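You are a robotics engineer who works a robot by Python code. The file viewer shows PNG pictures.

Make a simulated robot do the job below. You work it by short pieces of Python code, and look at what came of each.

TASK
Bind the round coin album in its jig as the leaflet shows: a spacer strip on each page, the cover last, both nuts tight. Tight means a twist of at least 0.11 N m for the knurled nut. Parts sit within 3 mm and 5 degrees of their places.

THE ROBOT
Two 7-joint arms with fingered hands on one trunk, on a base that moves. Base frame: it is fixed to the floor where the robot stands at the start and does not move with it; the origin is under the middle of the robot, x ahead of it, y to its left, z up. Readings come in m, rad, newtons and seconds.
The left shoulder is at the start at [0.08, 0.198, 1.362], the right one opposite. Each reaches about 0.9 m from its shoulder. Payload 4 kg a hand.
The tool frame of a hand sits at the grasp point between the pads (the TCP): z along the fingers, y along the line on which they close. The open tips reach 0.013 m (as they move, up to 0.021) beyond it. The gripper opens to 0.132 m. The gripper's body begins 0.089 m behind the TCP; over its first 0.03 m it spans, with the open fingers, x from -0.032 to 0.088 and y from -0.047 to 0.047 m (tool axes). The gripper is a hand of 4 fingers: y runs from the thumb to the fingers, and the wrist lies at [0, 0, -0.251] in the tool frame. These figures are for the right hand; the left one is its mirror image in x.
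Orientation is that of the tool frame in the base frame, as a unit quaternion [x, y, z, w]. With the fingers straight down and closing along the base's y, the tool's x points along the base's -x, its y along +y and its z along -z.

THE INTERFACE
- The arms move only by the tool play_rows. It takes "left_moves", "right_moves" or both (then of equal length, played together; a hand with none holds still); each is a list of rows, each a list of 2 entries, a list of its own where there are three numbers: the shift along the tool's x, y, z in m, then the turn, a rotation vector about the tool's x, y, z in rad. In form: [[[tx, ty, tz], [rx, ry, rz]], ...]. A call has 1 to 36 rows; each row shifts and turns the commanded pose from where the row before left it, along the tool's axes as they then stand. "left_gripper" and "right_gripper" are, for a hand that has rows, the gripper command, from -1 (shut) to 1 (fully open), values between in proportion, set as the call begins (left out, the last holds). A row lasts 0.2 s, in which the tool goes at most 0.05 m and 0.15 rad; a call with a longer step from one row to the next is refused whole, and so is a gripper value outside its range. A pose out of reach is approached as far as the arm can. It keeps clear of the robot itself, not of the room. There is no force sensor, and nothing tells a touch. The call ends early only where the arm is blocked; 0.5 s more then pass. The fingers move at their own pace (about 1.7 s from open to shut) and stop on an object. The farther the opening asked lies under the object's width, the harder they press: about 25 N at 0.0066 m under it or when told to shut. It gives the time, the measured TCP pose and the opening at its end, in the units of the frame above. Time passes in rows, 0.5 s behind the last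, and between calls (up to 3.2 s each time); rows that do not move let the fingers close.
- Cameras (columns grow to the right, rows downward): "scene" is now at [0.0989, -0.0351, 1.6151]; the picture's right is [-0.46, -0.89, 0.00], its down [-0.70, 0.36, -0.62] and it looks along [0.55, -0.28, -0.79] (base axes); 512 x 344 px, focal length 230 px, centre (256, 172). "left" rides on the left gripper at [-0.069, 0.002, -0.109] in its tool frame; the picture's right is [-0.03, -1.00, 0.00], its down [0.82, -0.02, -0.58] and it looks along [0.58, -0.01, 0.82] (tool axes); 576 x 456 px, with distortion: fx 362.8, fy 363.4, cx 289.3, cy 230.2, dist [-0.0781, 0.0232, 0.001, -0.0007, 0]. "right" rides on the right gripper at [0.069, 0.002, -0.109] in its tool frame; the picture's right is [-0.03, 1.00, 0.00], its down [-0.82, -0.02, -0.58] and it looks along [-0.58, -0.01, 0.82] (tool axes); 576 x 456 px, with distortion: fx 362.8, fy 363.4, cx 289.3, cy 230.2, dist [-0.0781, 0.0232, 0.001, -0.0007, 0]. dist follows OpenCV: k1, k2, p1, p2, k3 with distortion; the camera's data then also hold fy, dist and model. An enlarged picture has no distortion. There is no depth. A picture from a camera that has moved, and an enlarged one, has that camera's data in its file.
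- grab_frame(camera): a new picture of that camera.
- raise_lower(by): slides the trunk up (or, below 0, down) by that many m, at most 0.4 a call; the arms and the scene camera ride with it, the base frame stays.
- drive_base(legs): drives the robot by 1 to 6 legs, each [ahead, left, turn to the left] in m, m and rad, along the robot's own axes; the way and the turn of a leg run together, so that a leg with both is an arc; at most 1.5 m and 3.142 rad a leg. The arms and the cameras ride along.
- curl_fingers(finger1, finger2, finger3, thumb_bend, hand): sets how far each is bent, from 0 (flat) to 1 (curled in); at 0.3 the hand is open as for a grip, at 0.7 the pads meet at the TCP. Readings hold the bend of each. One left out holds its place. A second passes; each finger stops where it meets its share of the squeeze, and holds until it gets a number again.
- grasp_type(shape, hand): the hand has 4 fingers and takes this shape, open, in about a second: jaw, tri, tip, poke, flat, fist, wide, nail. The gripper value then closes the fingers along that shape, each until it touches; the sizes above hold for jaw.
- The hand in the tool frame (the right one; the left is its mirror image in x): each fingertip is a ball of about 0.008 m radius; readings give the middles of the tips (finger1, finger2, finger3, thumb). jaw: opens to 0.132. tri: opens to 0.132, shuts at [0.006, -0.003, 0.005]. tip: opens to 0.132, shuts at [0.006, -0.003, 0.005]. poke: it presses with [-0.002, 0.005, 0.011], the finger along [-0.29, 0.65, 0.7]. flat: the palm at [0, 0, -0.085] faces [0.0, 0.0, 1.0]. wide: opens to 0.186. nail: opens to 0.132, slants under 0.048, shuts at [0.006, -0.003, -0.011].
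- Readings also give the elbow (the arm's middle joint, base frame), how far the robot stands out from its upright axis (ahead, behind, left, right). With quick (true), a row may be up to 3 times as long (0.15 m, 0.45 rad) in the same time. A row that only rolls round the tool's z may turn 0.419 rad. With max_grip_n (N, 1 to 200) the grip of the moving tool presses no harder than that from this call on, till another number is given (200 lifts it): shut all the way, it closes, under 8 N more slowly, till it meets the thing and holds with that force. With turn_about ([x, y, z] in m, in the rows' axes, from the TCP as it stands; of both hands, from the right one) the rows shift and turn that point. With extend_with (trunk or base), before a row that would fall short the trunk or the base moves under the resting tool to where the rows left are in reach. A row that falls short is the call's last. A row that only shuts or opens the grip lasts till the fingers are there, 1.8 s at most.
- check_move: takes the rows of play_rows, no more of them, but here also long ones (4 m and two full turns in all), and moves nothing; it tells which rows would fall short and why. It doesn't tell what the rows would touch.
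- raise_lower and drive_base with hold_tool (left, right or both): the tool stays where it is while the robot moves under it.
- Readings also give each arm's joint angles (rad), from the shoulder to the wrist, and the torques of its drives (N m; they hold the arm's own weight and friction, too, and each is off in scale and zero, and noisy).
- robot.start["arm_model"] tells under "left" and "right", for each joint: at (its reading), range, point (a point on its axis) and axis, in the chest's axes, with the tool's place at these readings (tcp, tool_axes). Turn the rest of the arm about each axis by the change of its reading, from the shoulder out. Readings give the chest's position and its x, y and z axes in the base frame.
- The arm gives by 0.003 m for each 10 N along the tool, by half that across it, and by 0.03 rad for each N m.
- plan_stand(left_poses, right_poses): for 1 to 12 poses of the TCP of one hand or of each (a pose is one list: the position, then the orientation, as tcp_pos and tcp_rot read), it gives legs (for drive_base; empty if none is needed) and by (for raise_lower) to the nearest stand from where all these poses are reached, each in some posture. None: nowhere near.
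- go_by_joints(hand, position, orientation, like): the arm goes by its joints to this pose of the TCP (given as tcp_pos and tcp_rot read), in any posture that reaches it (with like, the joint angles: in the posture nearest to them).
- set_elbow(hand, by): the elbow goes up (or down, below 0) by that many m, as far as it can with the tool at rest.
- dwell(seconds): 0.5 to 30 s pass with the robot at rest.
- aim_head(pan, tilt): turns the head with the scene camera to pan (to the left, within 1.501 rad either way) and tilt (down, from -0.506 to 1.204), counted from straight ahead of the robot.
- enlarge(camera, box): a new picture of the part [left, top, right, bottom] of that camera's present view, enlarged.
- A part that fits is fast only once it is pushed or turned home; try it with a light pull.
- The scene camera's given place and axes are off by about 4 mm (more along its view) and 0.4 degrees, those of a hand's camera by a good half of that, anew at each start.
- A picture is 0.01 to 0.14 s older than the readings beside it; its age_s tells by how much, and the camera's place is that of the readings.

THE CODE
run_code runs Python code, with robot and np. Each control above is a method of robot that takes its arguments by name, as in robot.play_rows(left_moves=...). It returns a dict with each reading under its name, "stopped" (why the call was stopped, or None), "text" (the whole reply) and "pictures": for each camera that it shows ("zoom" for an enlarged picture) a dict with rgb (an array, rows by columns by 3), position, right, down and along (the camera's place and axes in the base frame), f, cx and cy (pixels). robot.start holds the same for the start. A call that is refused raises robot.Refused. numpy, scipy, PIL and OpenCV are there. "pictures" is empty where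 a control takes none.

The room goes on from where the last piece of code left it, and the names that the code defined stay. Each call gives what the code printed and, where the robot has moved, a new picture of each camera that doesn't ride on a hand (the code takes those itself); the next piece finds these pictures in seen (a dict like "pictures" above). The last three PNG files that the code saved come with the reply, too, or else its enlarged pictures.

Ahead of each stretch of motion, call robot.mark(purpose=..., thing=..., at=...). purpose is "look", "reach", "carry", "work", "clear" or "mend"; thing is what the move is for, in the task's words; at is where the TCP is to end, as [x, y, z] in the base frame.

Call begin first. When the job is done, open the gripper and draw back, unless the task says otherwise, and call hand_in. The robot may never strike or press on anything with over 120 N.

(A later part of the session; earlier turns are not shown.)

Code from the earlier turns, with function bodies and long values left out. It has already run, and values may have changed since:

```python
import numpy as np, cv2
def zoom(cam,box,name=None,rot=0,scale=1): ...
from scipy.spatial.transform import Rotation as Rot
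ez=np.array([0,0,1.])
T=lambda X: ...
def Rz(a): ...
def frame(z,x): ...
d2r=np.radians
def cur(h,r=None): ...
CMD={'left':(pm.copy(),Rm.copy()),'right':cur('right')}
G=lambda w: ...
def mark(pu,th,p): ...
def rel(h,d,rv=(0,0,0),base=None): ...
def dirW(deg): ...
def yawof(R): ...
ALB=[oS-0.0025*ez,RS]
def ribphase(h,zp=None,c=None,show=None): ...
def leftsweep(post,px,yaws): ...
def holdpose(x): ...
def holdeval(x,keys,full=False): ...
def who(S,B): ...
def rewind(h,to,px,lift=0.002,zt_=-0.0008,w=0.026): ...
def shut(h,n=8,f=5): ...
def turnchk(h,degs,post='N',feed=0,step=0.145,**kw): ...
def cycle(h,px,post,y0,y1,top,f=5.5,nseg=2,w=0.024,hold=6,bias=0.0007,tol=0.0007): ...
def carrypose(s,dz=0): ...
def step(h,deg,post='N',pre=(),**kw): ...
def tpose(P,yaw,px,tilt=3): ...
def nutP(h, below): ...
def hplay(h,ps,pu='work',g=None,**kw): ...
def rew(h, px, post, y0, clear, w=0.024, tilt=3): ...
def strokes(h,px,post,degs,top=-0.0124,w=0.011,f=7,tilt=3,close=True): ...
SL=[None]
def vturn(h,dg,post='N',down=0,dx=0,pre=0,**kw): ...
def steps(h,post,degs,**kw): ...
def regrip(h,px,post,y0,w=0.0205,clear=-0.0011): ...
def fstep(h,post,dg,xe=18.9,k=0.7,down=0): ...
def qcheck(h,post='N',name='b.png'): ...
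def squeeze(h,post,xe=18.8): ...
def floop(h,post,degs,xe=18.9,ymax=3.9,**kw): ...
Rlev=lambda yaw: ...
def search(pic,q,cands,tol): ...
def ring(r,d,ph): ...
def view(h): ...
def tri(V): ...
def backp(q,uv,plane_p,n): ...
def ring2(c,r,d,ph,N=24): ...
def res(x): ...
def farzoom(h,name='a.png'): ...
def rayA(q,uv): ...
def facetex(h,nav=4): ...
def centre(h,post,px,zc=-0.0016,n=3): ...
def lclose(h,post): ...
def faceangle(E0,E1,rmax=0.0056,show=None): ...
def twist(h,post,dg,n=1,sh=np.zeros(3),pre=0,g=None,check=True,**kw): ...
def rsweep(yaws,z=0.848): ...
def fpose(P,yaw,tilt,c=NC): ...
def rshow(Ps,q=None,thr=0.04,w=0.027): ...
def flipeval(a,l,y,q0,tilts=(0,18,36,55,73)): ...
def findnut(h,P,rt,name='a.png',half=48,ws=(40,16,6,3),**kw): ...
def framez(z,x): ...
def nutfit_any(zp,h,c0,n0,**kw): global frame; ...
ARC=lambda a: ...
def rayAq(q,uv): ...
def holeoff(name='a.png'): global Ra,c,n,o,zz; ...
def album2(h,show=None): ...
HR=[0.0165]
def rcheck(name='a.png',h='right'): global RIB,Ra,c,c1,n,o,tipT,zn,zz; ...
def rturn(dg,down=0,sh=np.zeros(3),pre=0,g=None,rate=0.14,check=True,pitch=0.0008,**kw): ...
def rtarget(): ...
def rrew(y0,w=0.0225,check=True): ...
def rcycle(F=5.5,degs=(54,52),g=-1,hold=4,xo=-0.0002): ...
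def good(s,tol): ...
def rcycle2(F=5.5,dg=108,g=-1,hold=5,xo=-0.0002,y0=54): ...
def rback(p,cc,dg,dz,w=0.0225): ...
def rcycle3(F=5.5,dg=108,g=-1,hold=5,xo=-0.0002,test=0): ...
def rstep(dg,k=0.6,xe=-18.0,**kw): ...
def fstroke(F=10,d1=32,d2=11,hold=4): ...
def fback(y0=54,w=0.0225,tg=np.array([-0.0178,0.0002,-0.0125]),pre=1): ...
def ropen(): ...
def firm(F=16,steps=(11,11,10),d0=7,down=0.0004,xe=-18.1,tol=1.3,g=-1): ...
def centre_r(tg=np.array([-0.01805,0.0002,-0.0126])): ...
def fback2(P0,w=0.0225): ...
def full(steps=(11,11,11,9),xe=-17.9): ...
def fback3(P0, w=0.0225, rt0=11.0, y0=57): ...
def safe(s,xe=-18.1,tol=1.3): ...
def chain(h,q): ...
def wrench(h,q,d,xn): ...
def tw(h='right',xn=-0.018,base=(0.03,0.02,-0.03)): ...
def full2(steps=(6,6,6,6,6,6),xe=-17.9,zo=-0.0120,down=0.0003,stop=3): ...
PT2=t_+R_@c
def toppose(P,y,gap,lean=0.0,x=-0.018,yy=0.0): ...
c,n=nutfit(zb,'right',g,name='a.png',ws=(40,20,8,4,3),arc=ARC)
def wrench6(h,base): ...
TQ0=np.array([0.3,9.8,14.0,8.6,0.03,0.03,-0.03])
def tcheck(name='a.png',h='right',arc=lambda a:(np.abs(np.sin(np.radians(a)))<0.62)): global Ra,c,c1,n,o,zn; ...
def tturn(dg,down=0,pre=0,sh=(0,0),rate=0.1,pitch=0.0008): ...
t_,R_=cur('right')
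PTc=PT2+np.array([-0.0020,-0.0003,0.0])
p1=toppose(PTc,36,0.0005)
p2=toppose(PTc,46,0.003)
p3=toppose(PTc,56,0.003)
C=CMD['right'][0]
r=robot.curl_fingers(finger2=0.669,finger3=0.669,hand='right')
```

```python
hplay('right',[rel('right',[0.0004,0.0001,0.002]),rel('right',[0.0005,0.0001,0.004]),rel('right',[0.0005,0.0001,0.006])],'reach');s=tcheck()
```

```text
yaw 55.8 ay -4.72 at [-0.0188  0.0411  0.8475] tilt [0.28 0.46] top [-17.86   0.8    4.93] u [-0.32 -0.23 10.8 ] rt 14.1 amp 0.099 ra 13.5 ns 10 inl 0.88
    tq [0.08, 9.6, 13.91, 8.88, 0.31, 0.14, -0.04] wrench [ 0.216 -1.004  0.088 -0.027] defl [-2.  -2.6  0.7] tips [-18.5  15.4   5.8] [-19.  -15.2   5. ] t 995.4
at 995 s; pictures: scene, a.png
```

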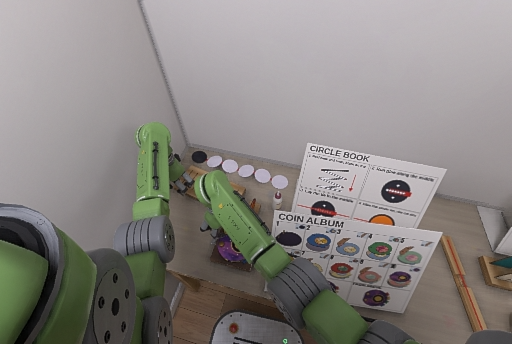

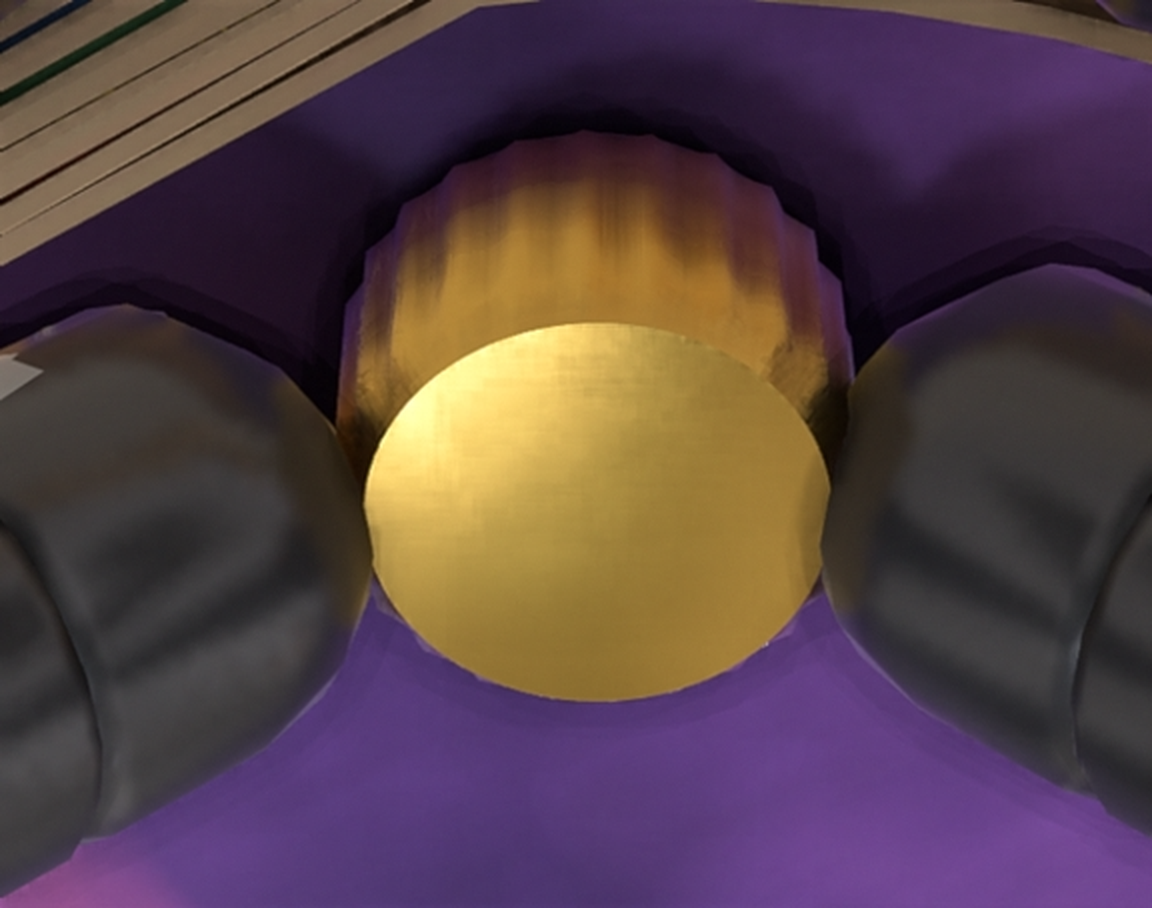

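```python
hplay('right',[rel('right',[0.0,0.0004,0.0014])],'reach')
mark('reach','knurled nut',CMD['right'][0])
r=robot.curl_fingers(finger2=0.69,finger3=0.69,hand='right');LAST=r;print(r['right_bend'],r['stopped'])
s=tcheck(arc=ARC)
```

```text
[0.69, 0.68, 0.68, 0.46] None
yaw 55.8 ay -3.49 at [-0.0193  0.0414  0.8466] tilt [0.36 0.45] top [-15.69   0.01   4.06] u [-0.15  0.   10.5 ] rt 4.5 amp 0.098 ra 5.2 ns 9 inl 0.66
    tq [0.15, 9.74, 13.66, 8.42, -0.03, -0.44, -0.03] wrench [2.332 0.302 2.685 0.005] defl [-0.9 -2.  -0.2] tips [-18.6  10.8   6.1] [-18.3 -10.6   5.2] t 997.3
at 998 s; pictures: scene, a.png
```

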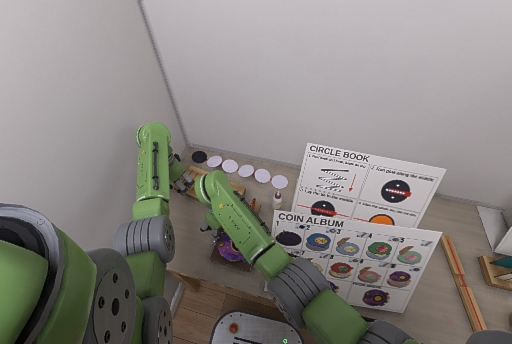

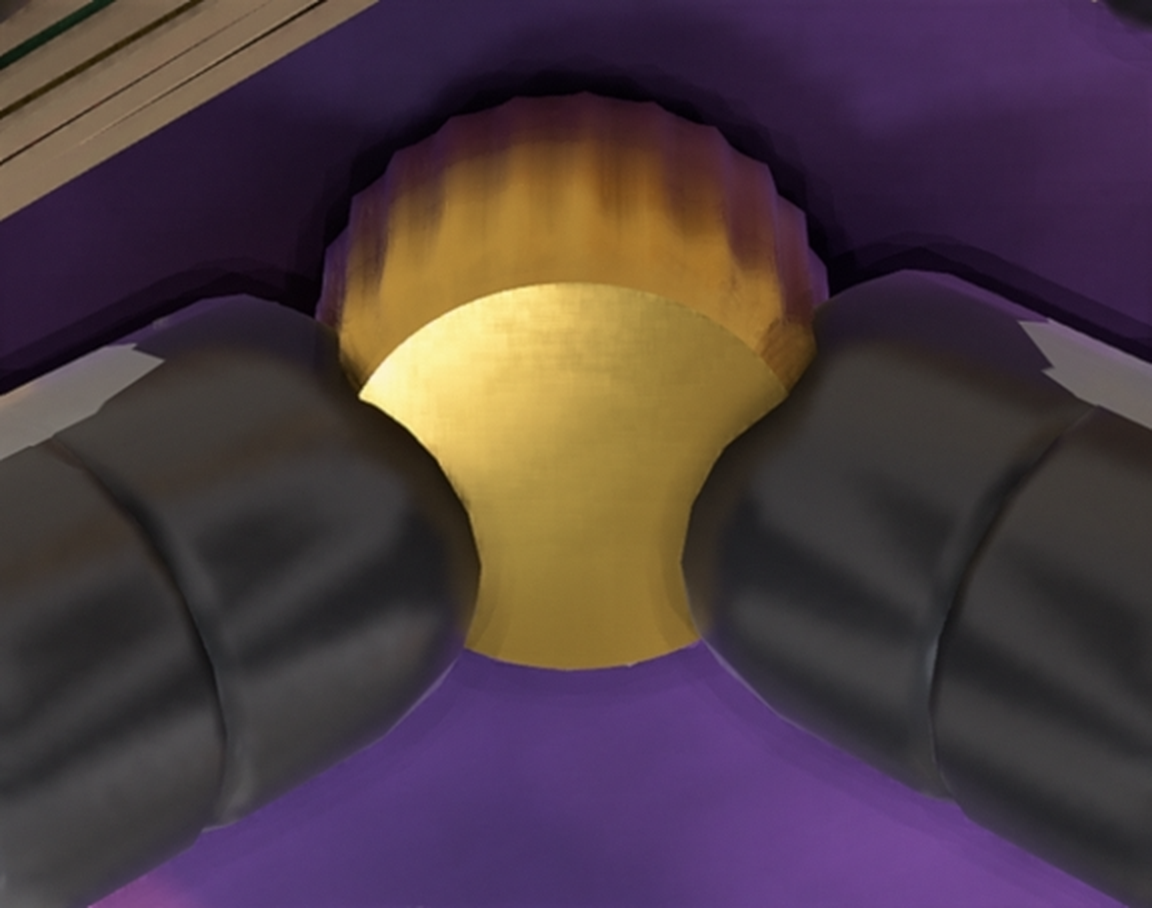

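```python
s=tcheck(arc=lambda a:(np.cos(np.radians(a))>0.7)|(np.cos(np.radians(a))<-0.9));print(ribphase('right',show='b.png'))
```

```text
yaw 55.8 ay -3.17 at [-0.0193  0.0411  0.8457] tilt [0.38 0.86] top [-16.41   0.09   4.84] u [-0.48 -0.7  10.63] rt 5.2 amp 0.099 ra 6.2 ns 9 inl 0.92
    tq [0.15, 9.74, 13.66, 8.42, -0.03, -0.44, -0.03] wrench [2.332 0.302 2.685 0.005] defl [-0.9 -2.  -0.2] tips [-18.6  10.8   6.1] [-18.3 -10.6   5.2] t 997.3
(5.2, 0.099)
at 998 s; pictures: a.png, b.png
```

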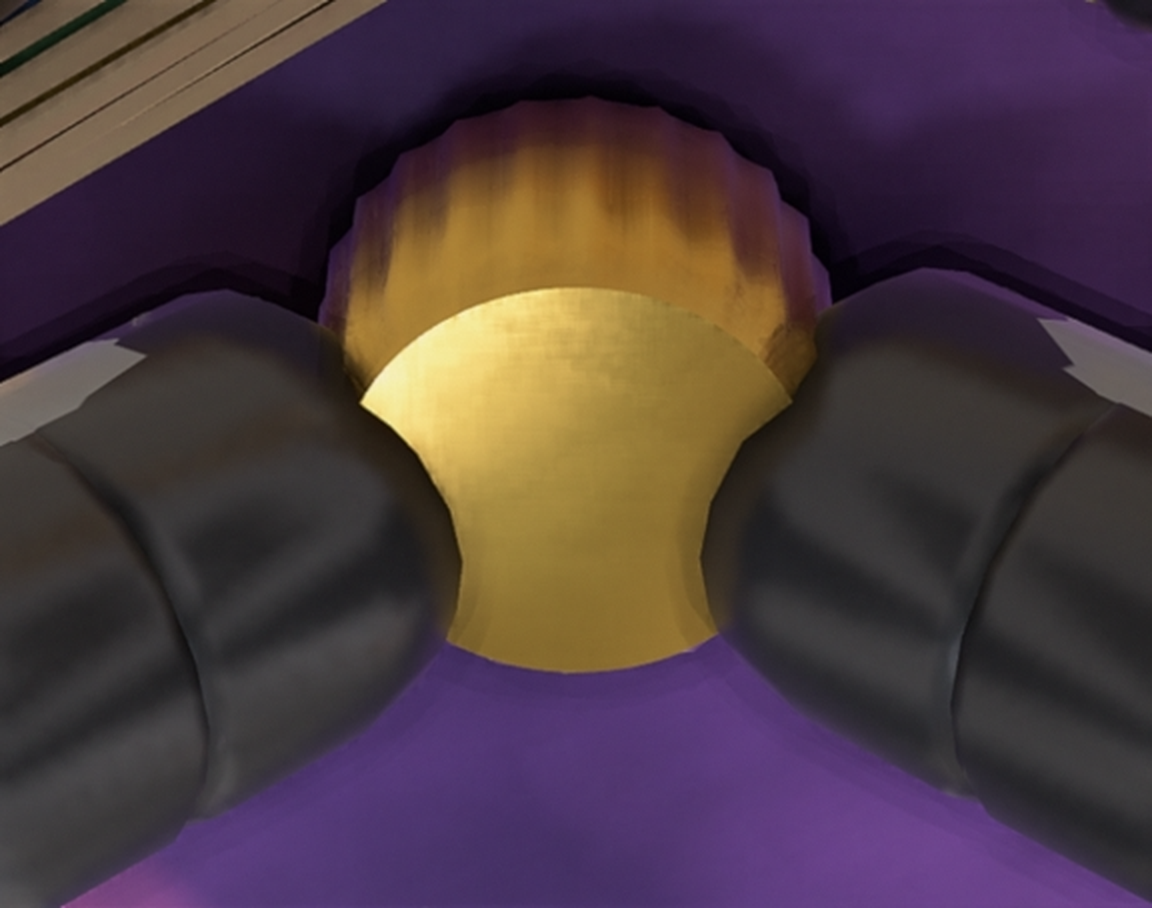

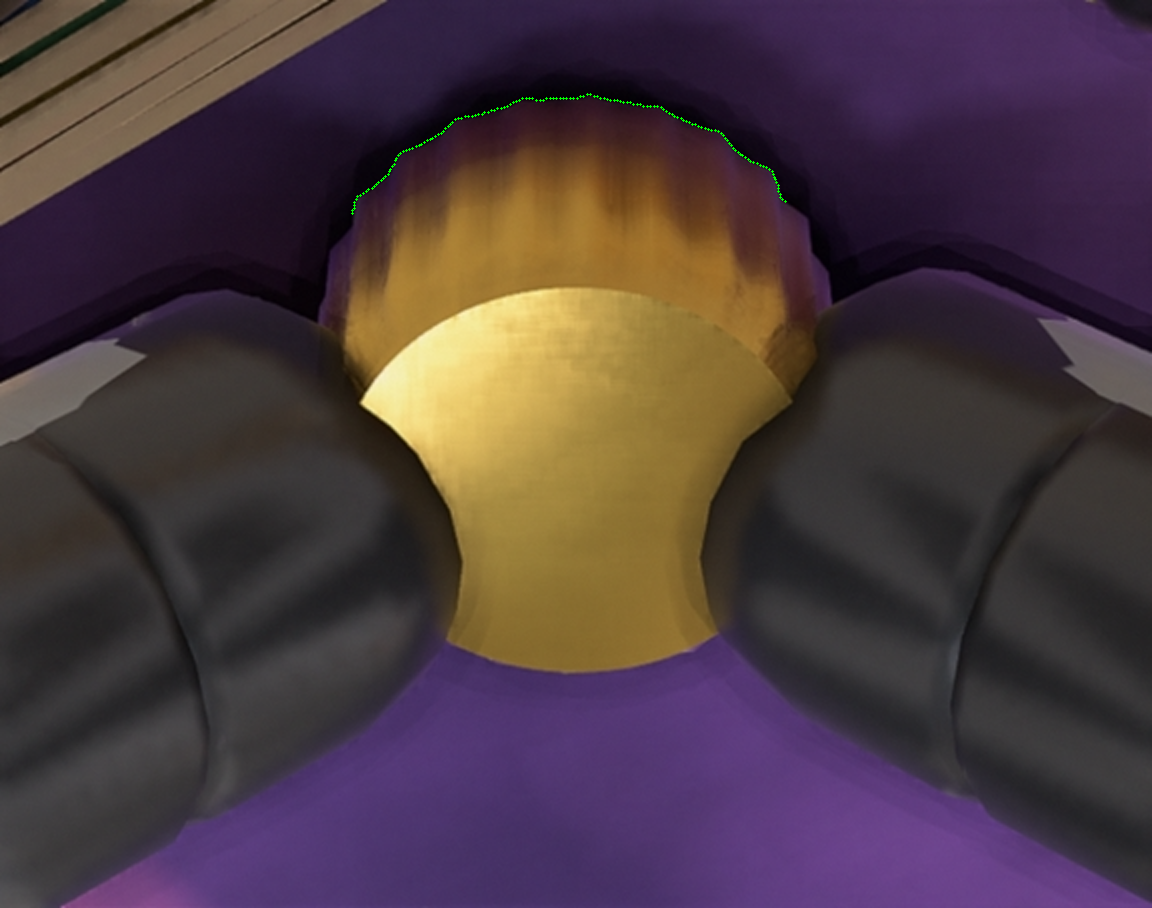

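```python
ARC2=lambda a:(np.cos(np.radians(a))>0.7)|(np.cos(np.radians(a))<-0.9)
tcheck.__defaults__=('a.png','right',ARC2)
s,adv=tturn(9,sh=(0.001,0));tw()
```

```text
yaw 47.1 ay -4.05 at [-0.0189  0.0417  0.8476] tilt [0.07 0.61] top [-18.78  -0.03   3.93] u [-0.5  -0.62 10.66] rt 2.6 amp 0.094 ra 11.4 ns 8 inl 0.98
    tq [0.3, 7.87, 10.35, 6.35, -0.09, 0.33, -0.05] wrench [-2.264  0.603  4.357 -0.008] defl [-2.7 -2.2  1.2] tips [-18.   12.4   4.8] [-17.5 -12.3   6. ] t 999.3
    slip 2.6 adv 5.2 album -0.9 hand 8.7
      wrench [-2.348  0.748 -0.006] tips [-18.   12.4   4.8] [-17.5 -12.3   6. ] w 0.0229
at 1000 s; pictures: scene, a.png
```

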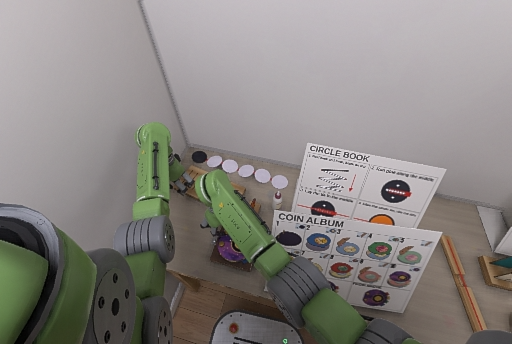

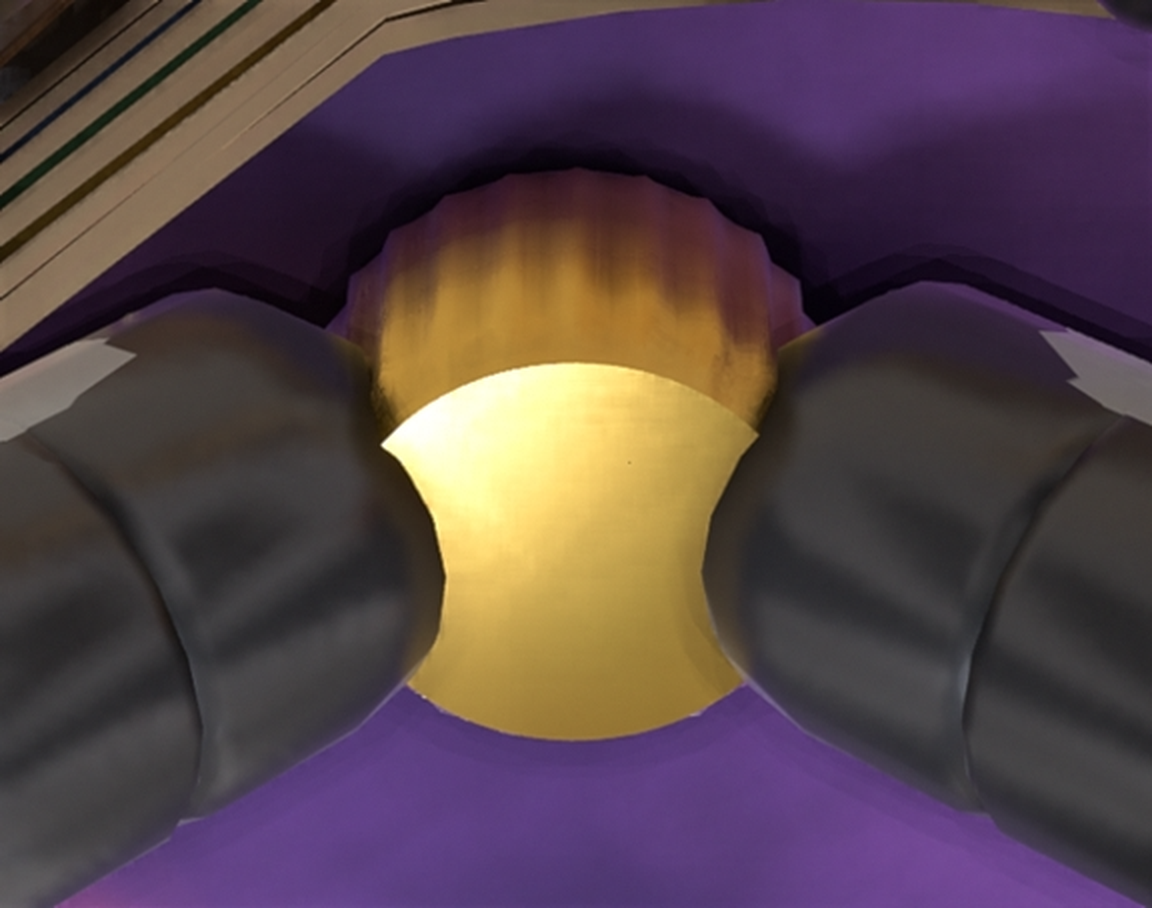

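```python
s,adv=tturn(9,sh=(-0.0002,0));tw()
```

```text
yaw 37.6 ay -3.19 at [-0.0201  0.0417  0.8479] tilt [1.77 3.92] top [-19.72  -0.91  17.29] u [-7.02 -4.63 -3.41] rt 8.7 amp 0.05 ra 12.9 ns 13 inl 0.33
    tq [2.07, 10.41, 13.53, 8.66, -0.65, -2.1, -0.06] wrench [ 9.669  0.07   8.425 -0.028] defl [ 4.  -0.6 -0.2] tips [-17.7   9.4   5.2] [-17.8 -11.4   5.1] t 1000.5
    slip 8.9 adv 1.5 album 0.9 hand 9.5
      wrench [11.19  -0.038 -0.031] tips [-17.7   9.4   5.2] [-17.8 -11.4   5.1] w 0.0229
at 1001 s; pictures: scene, a.png
```

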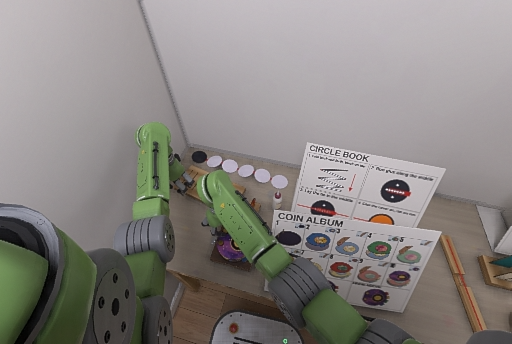

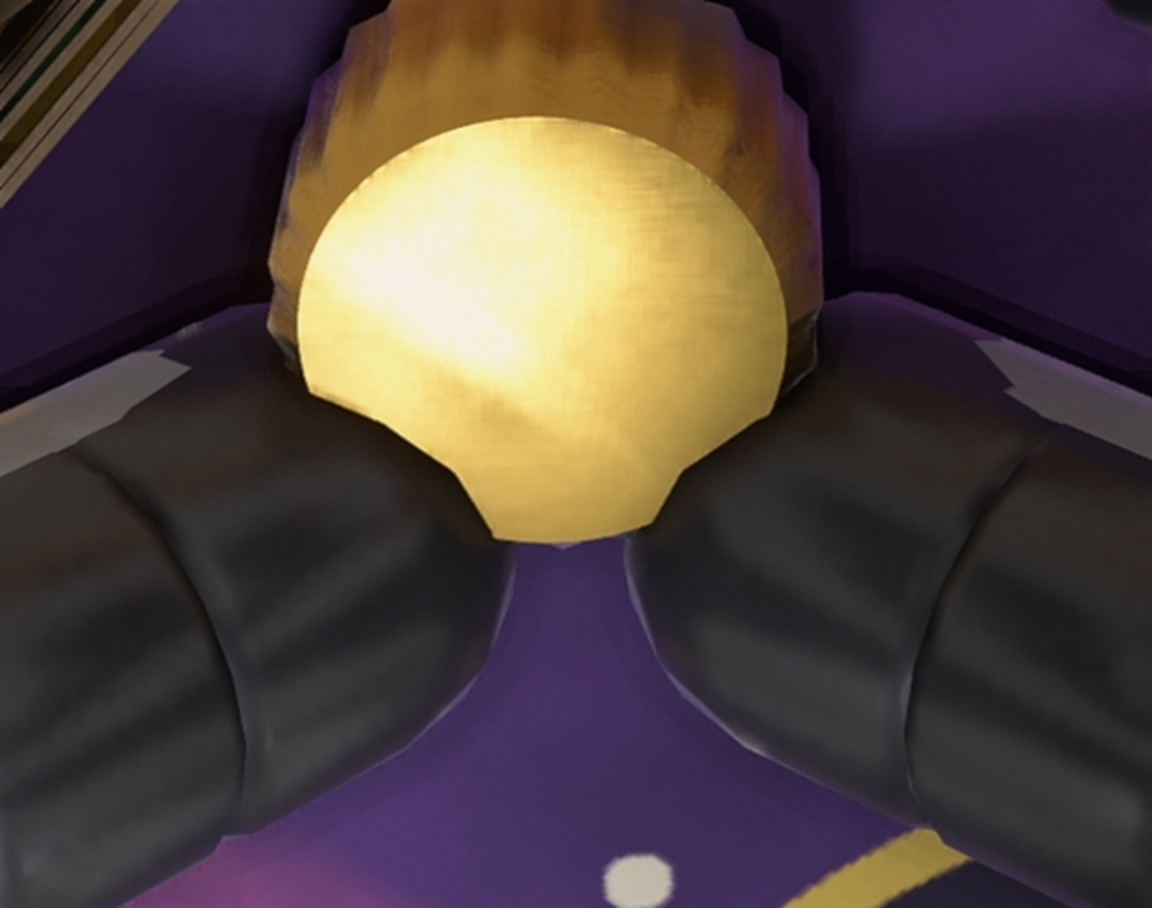

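```python
mark('mend','knurled nut',CMD['right'][0])
r=robot.curl_fingers(finger2=0.645,finger3=0.645,hand='right');LAST=r;print(r['right_bend'],r['stopped'],np.round(np.array(r['right_fingertips'])*1e3,1),r['right_joint torques'])
ALB[1]=Rlev(-4.5);s=tcheck(arc=ARC);zoom('scene',[205,215,275,275],'s.png',0,2)
```

```text
[0.69, 0.65, 0.64, 0.98] None [[ 17.8  18.2 -11.3]
 [-18.   17.    5.4]
 [-18.1 -16.9   4.9]
 [ 18.4 -19.2 -10.8]] [0.06, 7.39, 10.63, 6.55, 0.08, 0.37, 0.01]
yaw 37.8 ay -1.95 at [-0.0222  0.0409  0.8472] tilt [0.35 0.91] top [-19.1   -1.45   2.48] u [-0.79 -0.78 11.04] rt 14.2 amp 0.09 ra 4.5 ns 10 inl 0.99
    tq [0.06, 7.39, 10.63, 6.55, 0.08, 0.37, 0.01] wrench [-1.906  0.162  4.736  0.043] defl [-1.3 -0.7 -0.5] tips [-18.   17.    5.4] [-18.1 -16.9   4.9] t 1002.1
at 1003 s; pictures: scene, a.png, s.png
```

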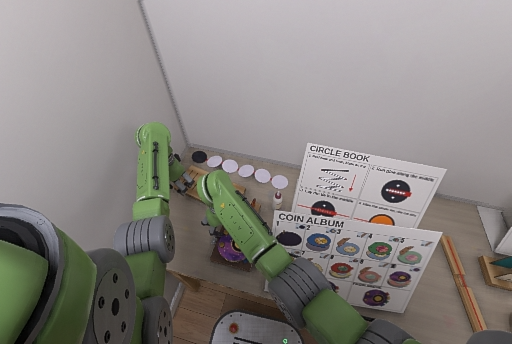

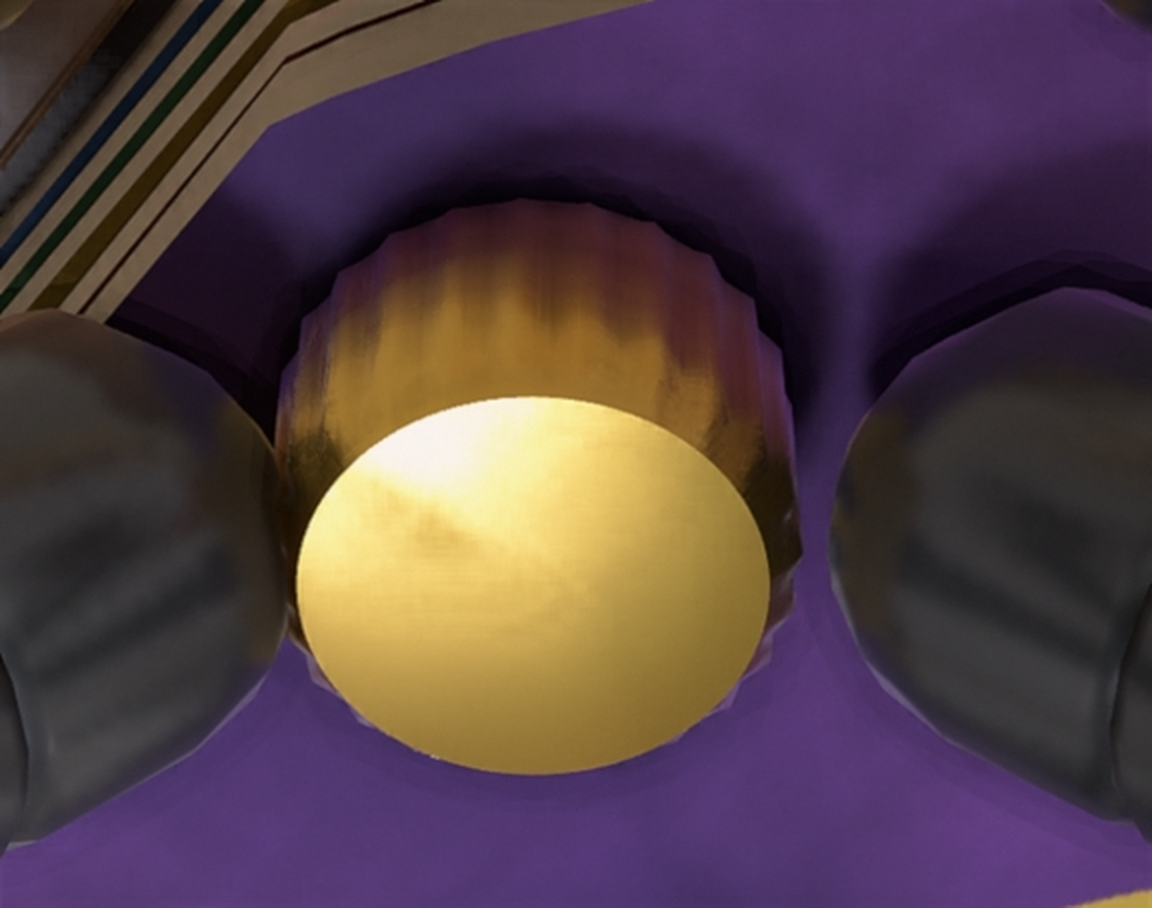

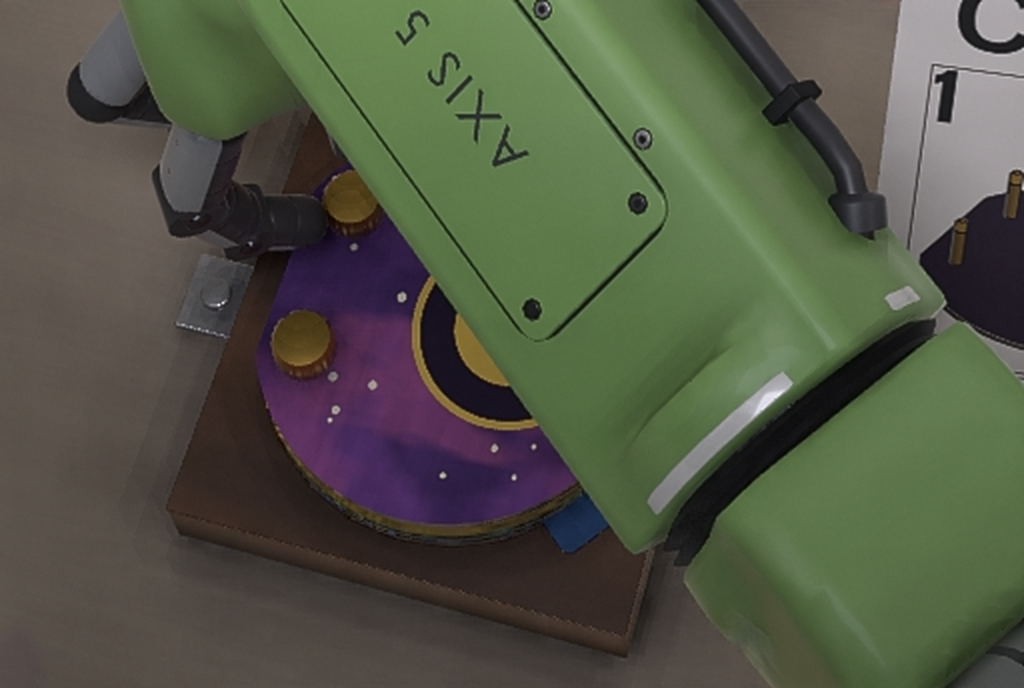

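```python
t_,R_=cur('right');Pc=CMD['right'][0]+CMD['right'][1]@c+np.array([0,0,0.0]);print(T(Pc),T(t_+R_@c))
def nailpose(P,y,tg,lean=3):
    R=frame(-ez,dirW(y))@Rot.from_rotvec([0,d2r(lean),0]).as_matrix();return (P-R@np.array(tg),R)
y0=yawof(CMD['right'][1])
ps=[nailpose(Pc,y0,[-0.0188,-0.001,0.0045],0),nailpose(Pc,y0,[-0.0185,-0.0005,0.005],0)]+[nailpose(Pc,y0+(54-y0)*k/3,[-0.018,0,0.005],k) for k in (1,2,3)]
r=hplay('right',ps,'mend',G(0.0225),max_grip_n=200);print(r['right_shape'],np.round(np.array(r['right_fingertips'])*1e3,1));s=tcheck(arc=ARC)
```

```text
[0.0201 0.0386 0.8585] [0.0215 0.0389 0.858 ]
nail [[ 17.8  18.2 -11.3]
 [-18.2  19.1 -10.6]
 [-18.5 -18.9 -10.9]
 [ 18.4 -19.2 -10.8]]
yaw 53.7 ay -1.17 at [-0.0224  0.0398  0.8477] tilt [0.13 0.38] top [-16.93   0.53   4.77] u [-0.32 -0.72 10.87] rt 9.6 amp 0.093 ra 14.7 ns 12 inl 0.83
    tq [0.49, 9.26, 13.6, 8.45, -0.07, 0.06, -0.05] wrench [-0.565  0.391  0.321 -0.013] defl [ 0.3 -1.  -0.3] tips [-18.2  19.1 -10.6] [-18.5 -18.9 -10.9] t 1005.1
at 1005 s; pictures: scene, a.png
```

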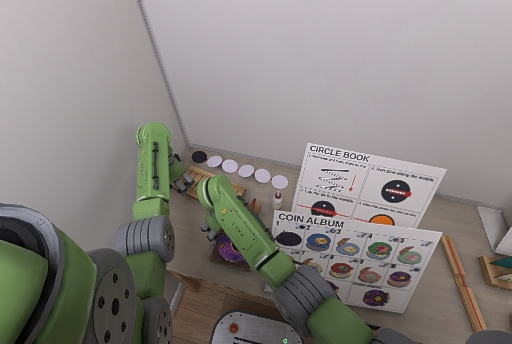

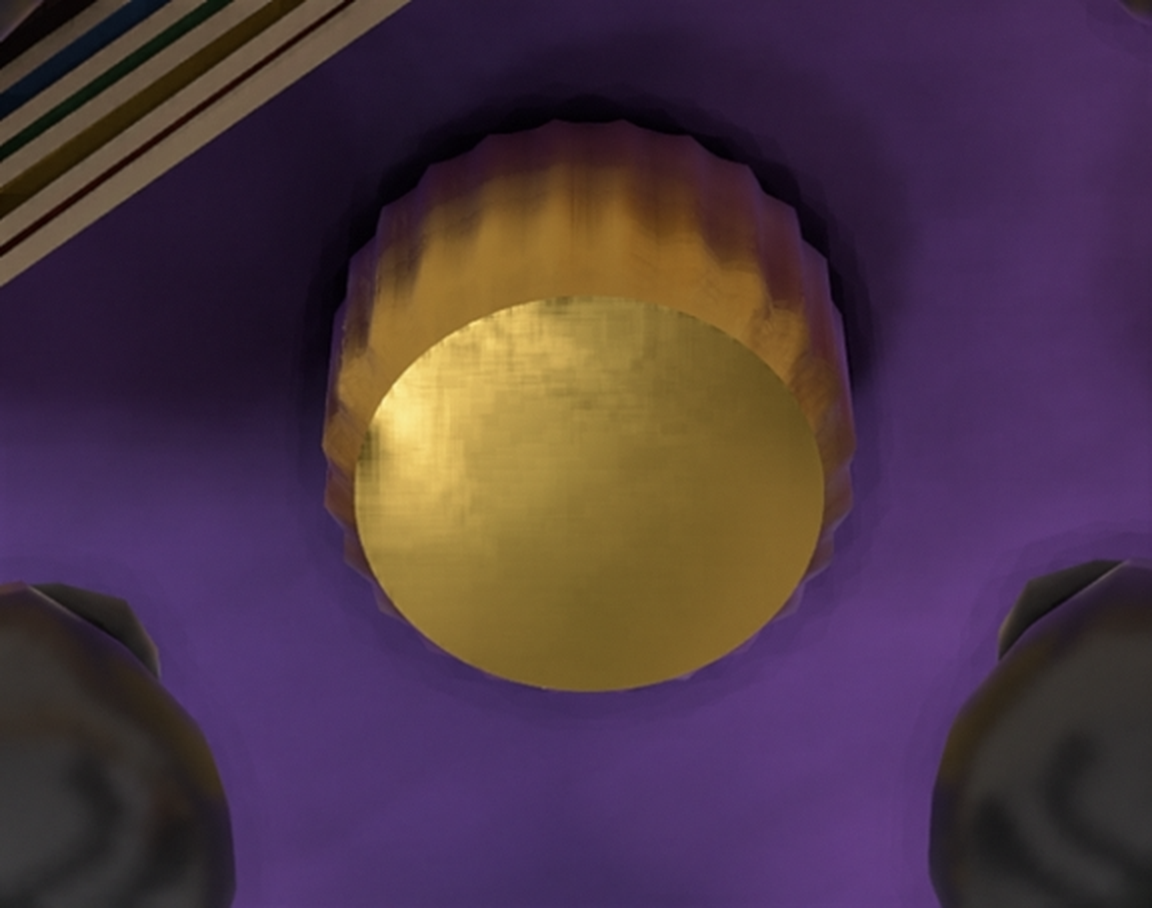

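```python
e=c-np.array([-0.01805,0.0002,-0.0126]);print(e*1e3)
ps=[rel('right',[e[0]*0.5,e[1]*0.5,e[2]*0.3]),rel('right',[e[0]*0.6,e[1]*0.5,e[2]*0.7]),rel('right',[e[0]*0.6,e[1]*0.5,e[2]])]
hplay('right',ps,'mend');HR[0]=0.0111;c=np.array([-0.01805,0.0002,-0.0126]);s=rcheck()
```

```text
[ 1.1195  0.3316 17.3679]
yaw 53.7 ay -1.13 at [-0.0226  0.041   0.8451] tilt [0.01 0.38] top [-18.09  -1.36 -11.98] post [-18.11  -1.39  -0.86] u [-0.29 -0.63 11.1 ] rt 9.7 ra 14.8 tq [14.13, 9.2, 0.07, -0.02, 0.0] ns 12 rms 0.33 inl 0.82 ok True
at 1006 s; pictures: scene, a.png
```

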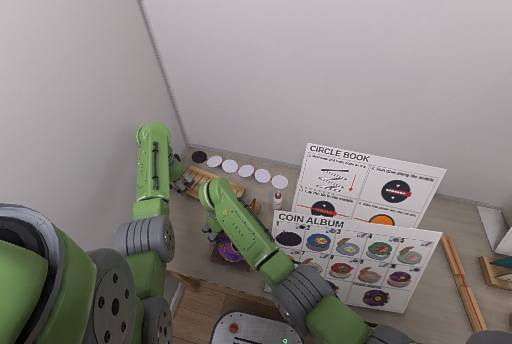

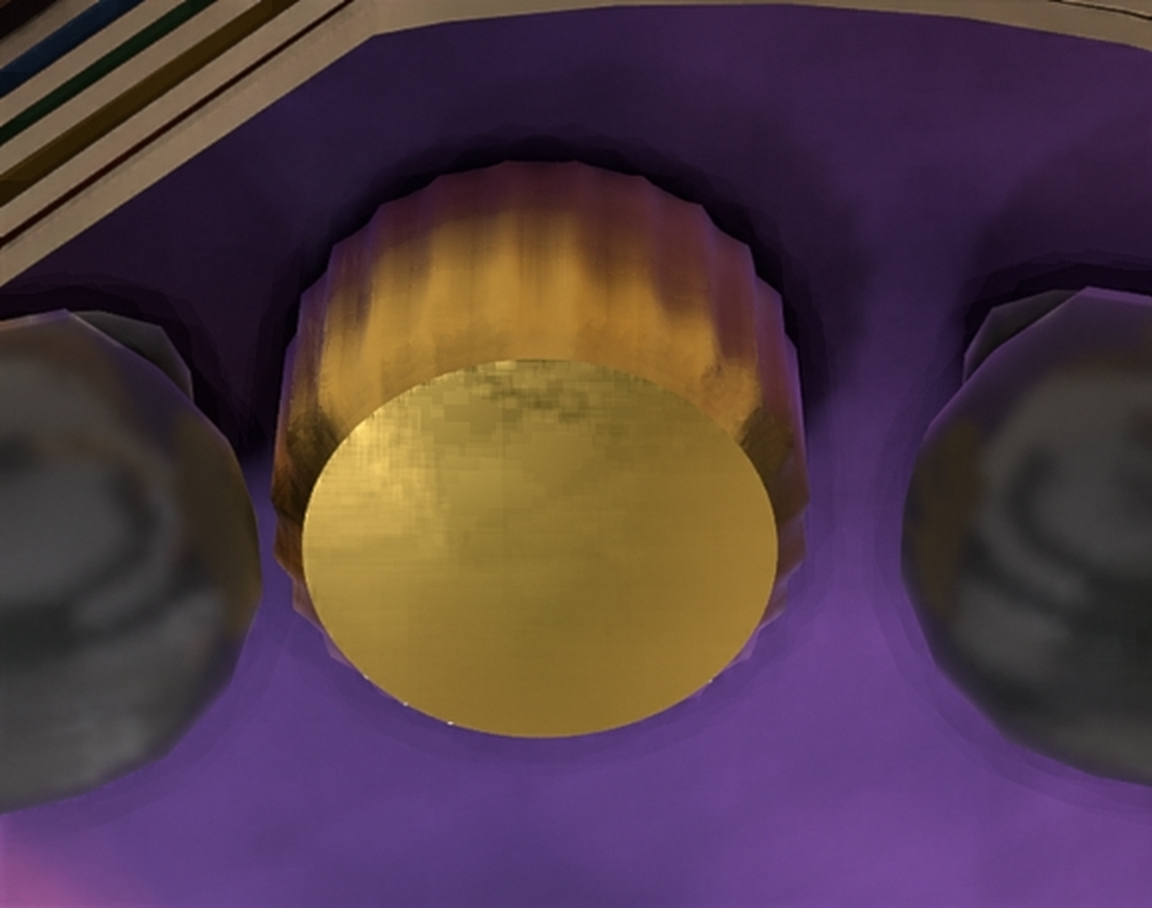

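```python
s=rturn(8,down=0.0005,sh=CMD['right'][1]@np.array([0,-0.0011,0]),pre=4,g=-1,max_grip_n=10);tw()
for dg in (11,11):
    if not safe(s,-17.9,1.3):print('CHANGE');break
    s,adv=rstep(dg,xe=-17.9,rate=0.1);tw()
    if adv<2:break
```

```text
yaw 45.6 ay -1.34 at [-0.0226  0.04    0.8478] tilt [0.31 0.49] top [-17.79   0.23 -12.68] post [-17.6    0.25  -1.56] u [-0.54 -0.71 11.08] rt 1.8 ra 14.8 tq [13.74, 8.69, -0.05, 0.0, -0.06] ns 9 rms 0.23 inl 0.96 ok True
   slip (mod 15) 7.9 adv (mod 15) 0.0 of 8 t 1007.5
      wrench [-0.174  0.364 -0.023] tips [-17.7  15.3 -10.2] [-18.6 -14.9 -10.6] w 0.0037
yaw 34.6 ay -3.03 at [-0.0222  0.0429  0.8466] tilt [-0.11  0.36] top [-17.38   0.04 -13.32] post [-16.96  -0.04  -2.48] u [-0.69 -0.81 10.8 ] rt 7.7 ra 15.0 tq [13.81, 9.1, 0.17, 0.37, 0.06] ns 7 rms 0.16 inl 0.92 ok True
   slip (mod 15) 9.1 adv (mod 15) 0.2 of 11 t 1008.3
      wrench [-1.502 -0.127  0.088] tips [-17.8  13.7 -11. ] [-18.5 -13.6 -11.9] w 0.0044
at 1008 s; pictures: scene, a.png
```

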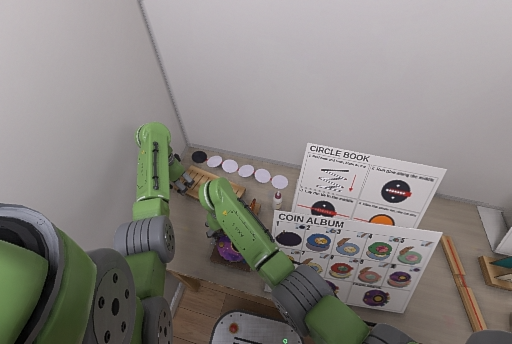

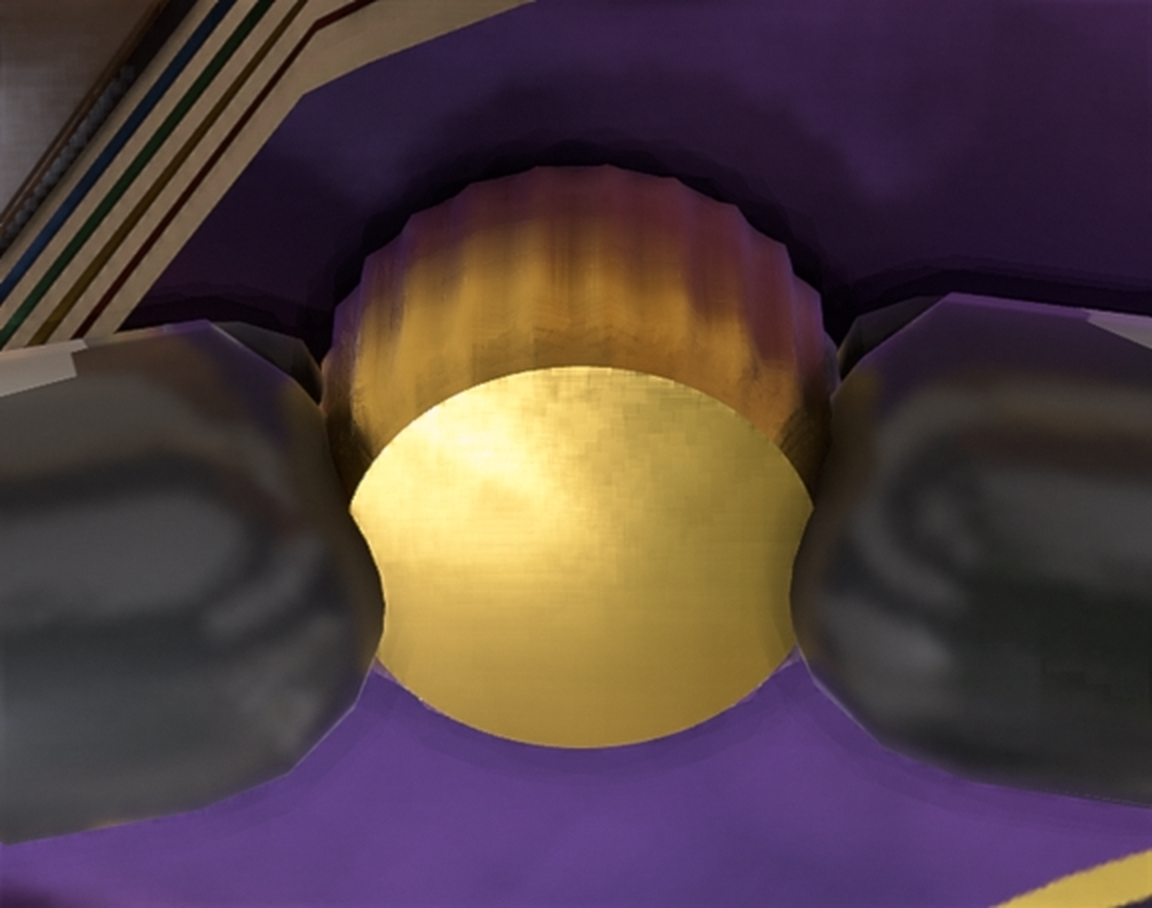

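```python
def w6():
    w=wrench6('right',TQ0);t_,R_=cur('right');F=np.array(LAST['right_fingertips'])*1e3;print('      F6',np.round(w,3),'defl',np.round(R_.T@(CMD['right'][0]-t_)*1e3,1),'tips',np.round(F[1],1),np.round(F[2],1),'w',LAST['right_grip_width']);return w
def pstep(dg,down=0,pre=0,xe=-17.9,k=0.6,rate=0.1,**kw):
    s0=SL[0];dx=np.clip(k*(s0['top'][0]-xe),-1.0,1.0)*1e-3 if abs(s0['top'][0]-xe)>0.35 else 0
    sh=dx*CMD['right'][1][:,0]-0.25*down*dirW(47)-down*ez
    C,Rc=CMD['right'];cc=C+Rc@(c-0.004*n);N=max(1,int(np.ceil(abs(d2r(dg))/rate)))
    ps=[(C+sh*(k_+1)/pre,Rc) for k_ in range(pre)]+[(cc+Rz(-d2r(dg)*j/N)@(C-cc)+sh-0.0008*dg/360*j/N*ez,Rz(-d2r(dg)*j/N)@Rc) for j in range(1,N+1)]
    g=kw.pop('g',None);hplay('right',ps,'work',g,quick=bool(rate>0.148),**kw);s=rcheck();adv=(s['ra']-s0['ra']+2.5)%15-2.5
    print('   slip',round((s0['rt']-s['rt']+2.5)%15-2.5,1),'adv',round(adv,1),'of',dg,'t',LAST['time']);s['w']=w6();return s,adv
s,adv=pstep(8,down=0.005,pre=3,g=-1,max_grip_n=200)
```

```text
yaw 27.4 ay -2.45 at [-0.0228  0.0417  0.8473] tilt [0.14 0.38] top [-16.4    0.23 -14.4 ] post [-16.21   0.17  -3.37] u [-0.61 -0.61 10.99] rt 0.7 ra 0.8 tq [9.28, 5.76, 0.11, 0.16, 0.13] ns 10 rms 0.35 inl 0.91 ok True
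   slip 7.0 adv 0.8 of 8 t 1009.6
      F6 [-0.601 -0.489  8.224  0.151] defl [-0.7  0.1  3. ] tips [-18.1  14.8 -12.6] [-18.5 -13.6 -11.9] w 0.004
at 1010 s; pictures: scene, a.png
```

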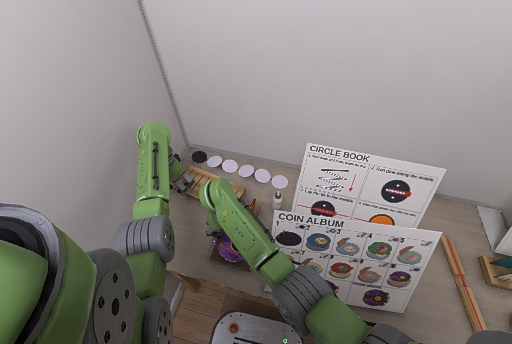

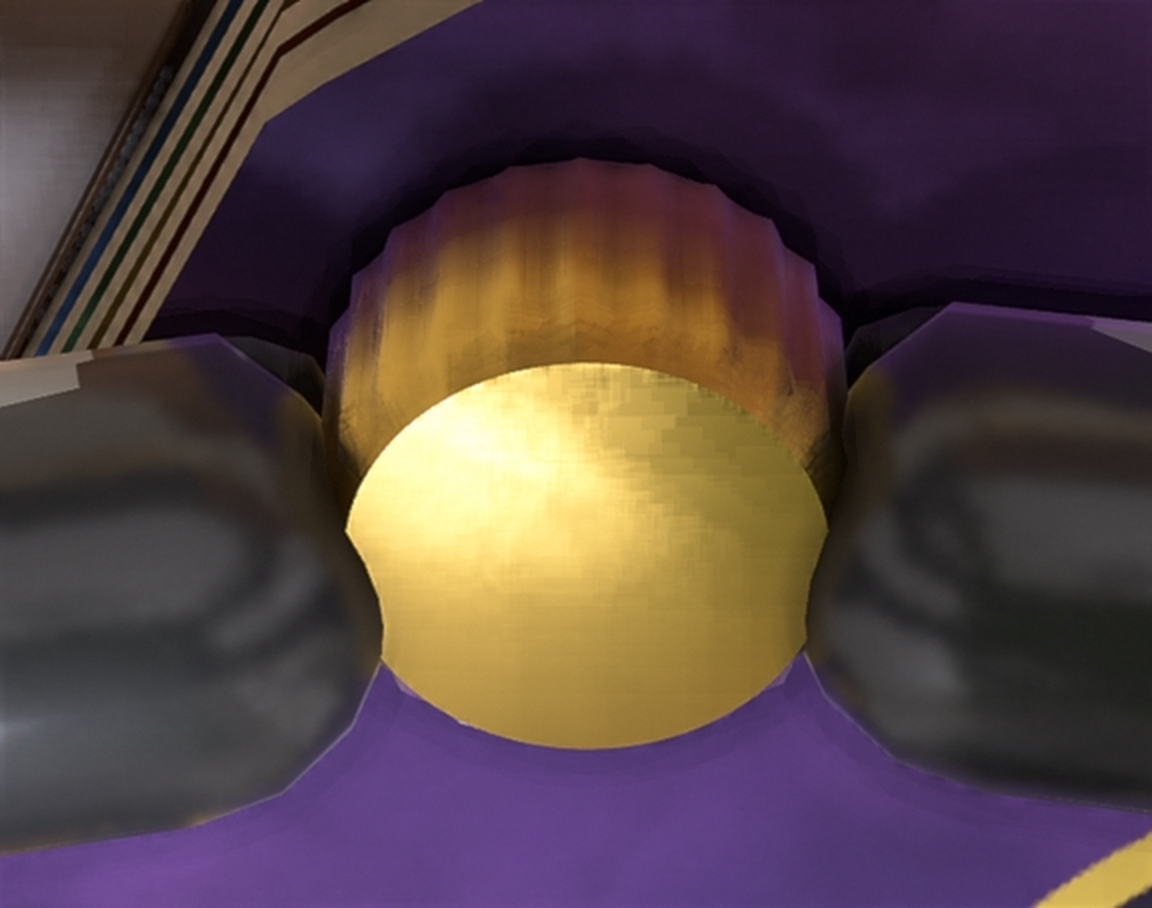

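```python
s,adv=pstep(9,down=0.0055,pre=2,k=1.0)
```

```text
yaw 17.8 ay -2.37 at [-0.0262  0.039   0.8449] tilt [-0. -0.] top [-10.94   0.01 -21.46] post [-19.54   1.85  -4.58] u [ 6.6   4.2  17.35] rt 11.6 ra 6.3 tq [9.46, 5.86, -0.15, -0.29, -0.03] ns 2 rms 0.0 inl 0.59 ok False
   slip 4.1 adv 5.5 of 9 t 1010.8
      F6 [ 0.888 -0.17   8.953 -0.   ] defl [-0.3  0.9  5.2] tips [-19.2  10.2 -15.7] [-18.   -9.4 -16.2] w 0.0075
at 1011 s; pictures: scene, a.png
```

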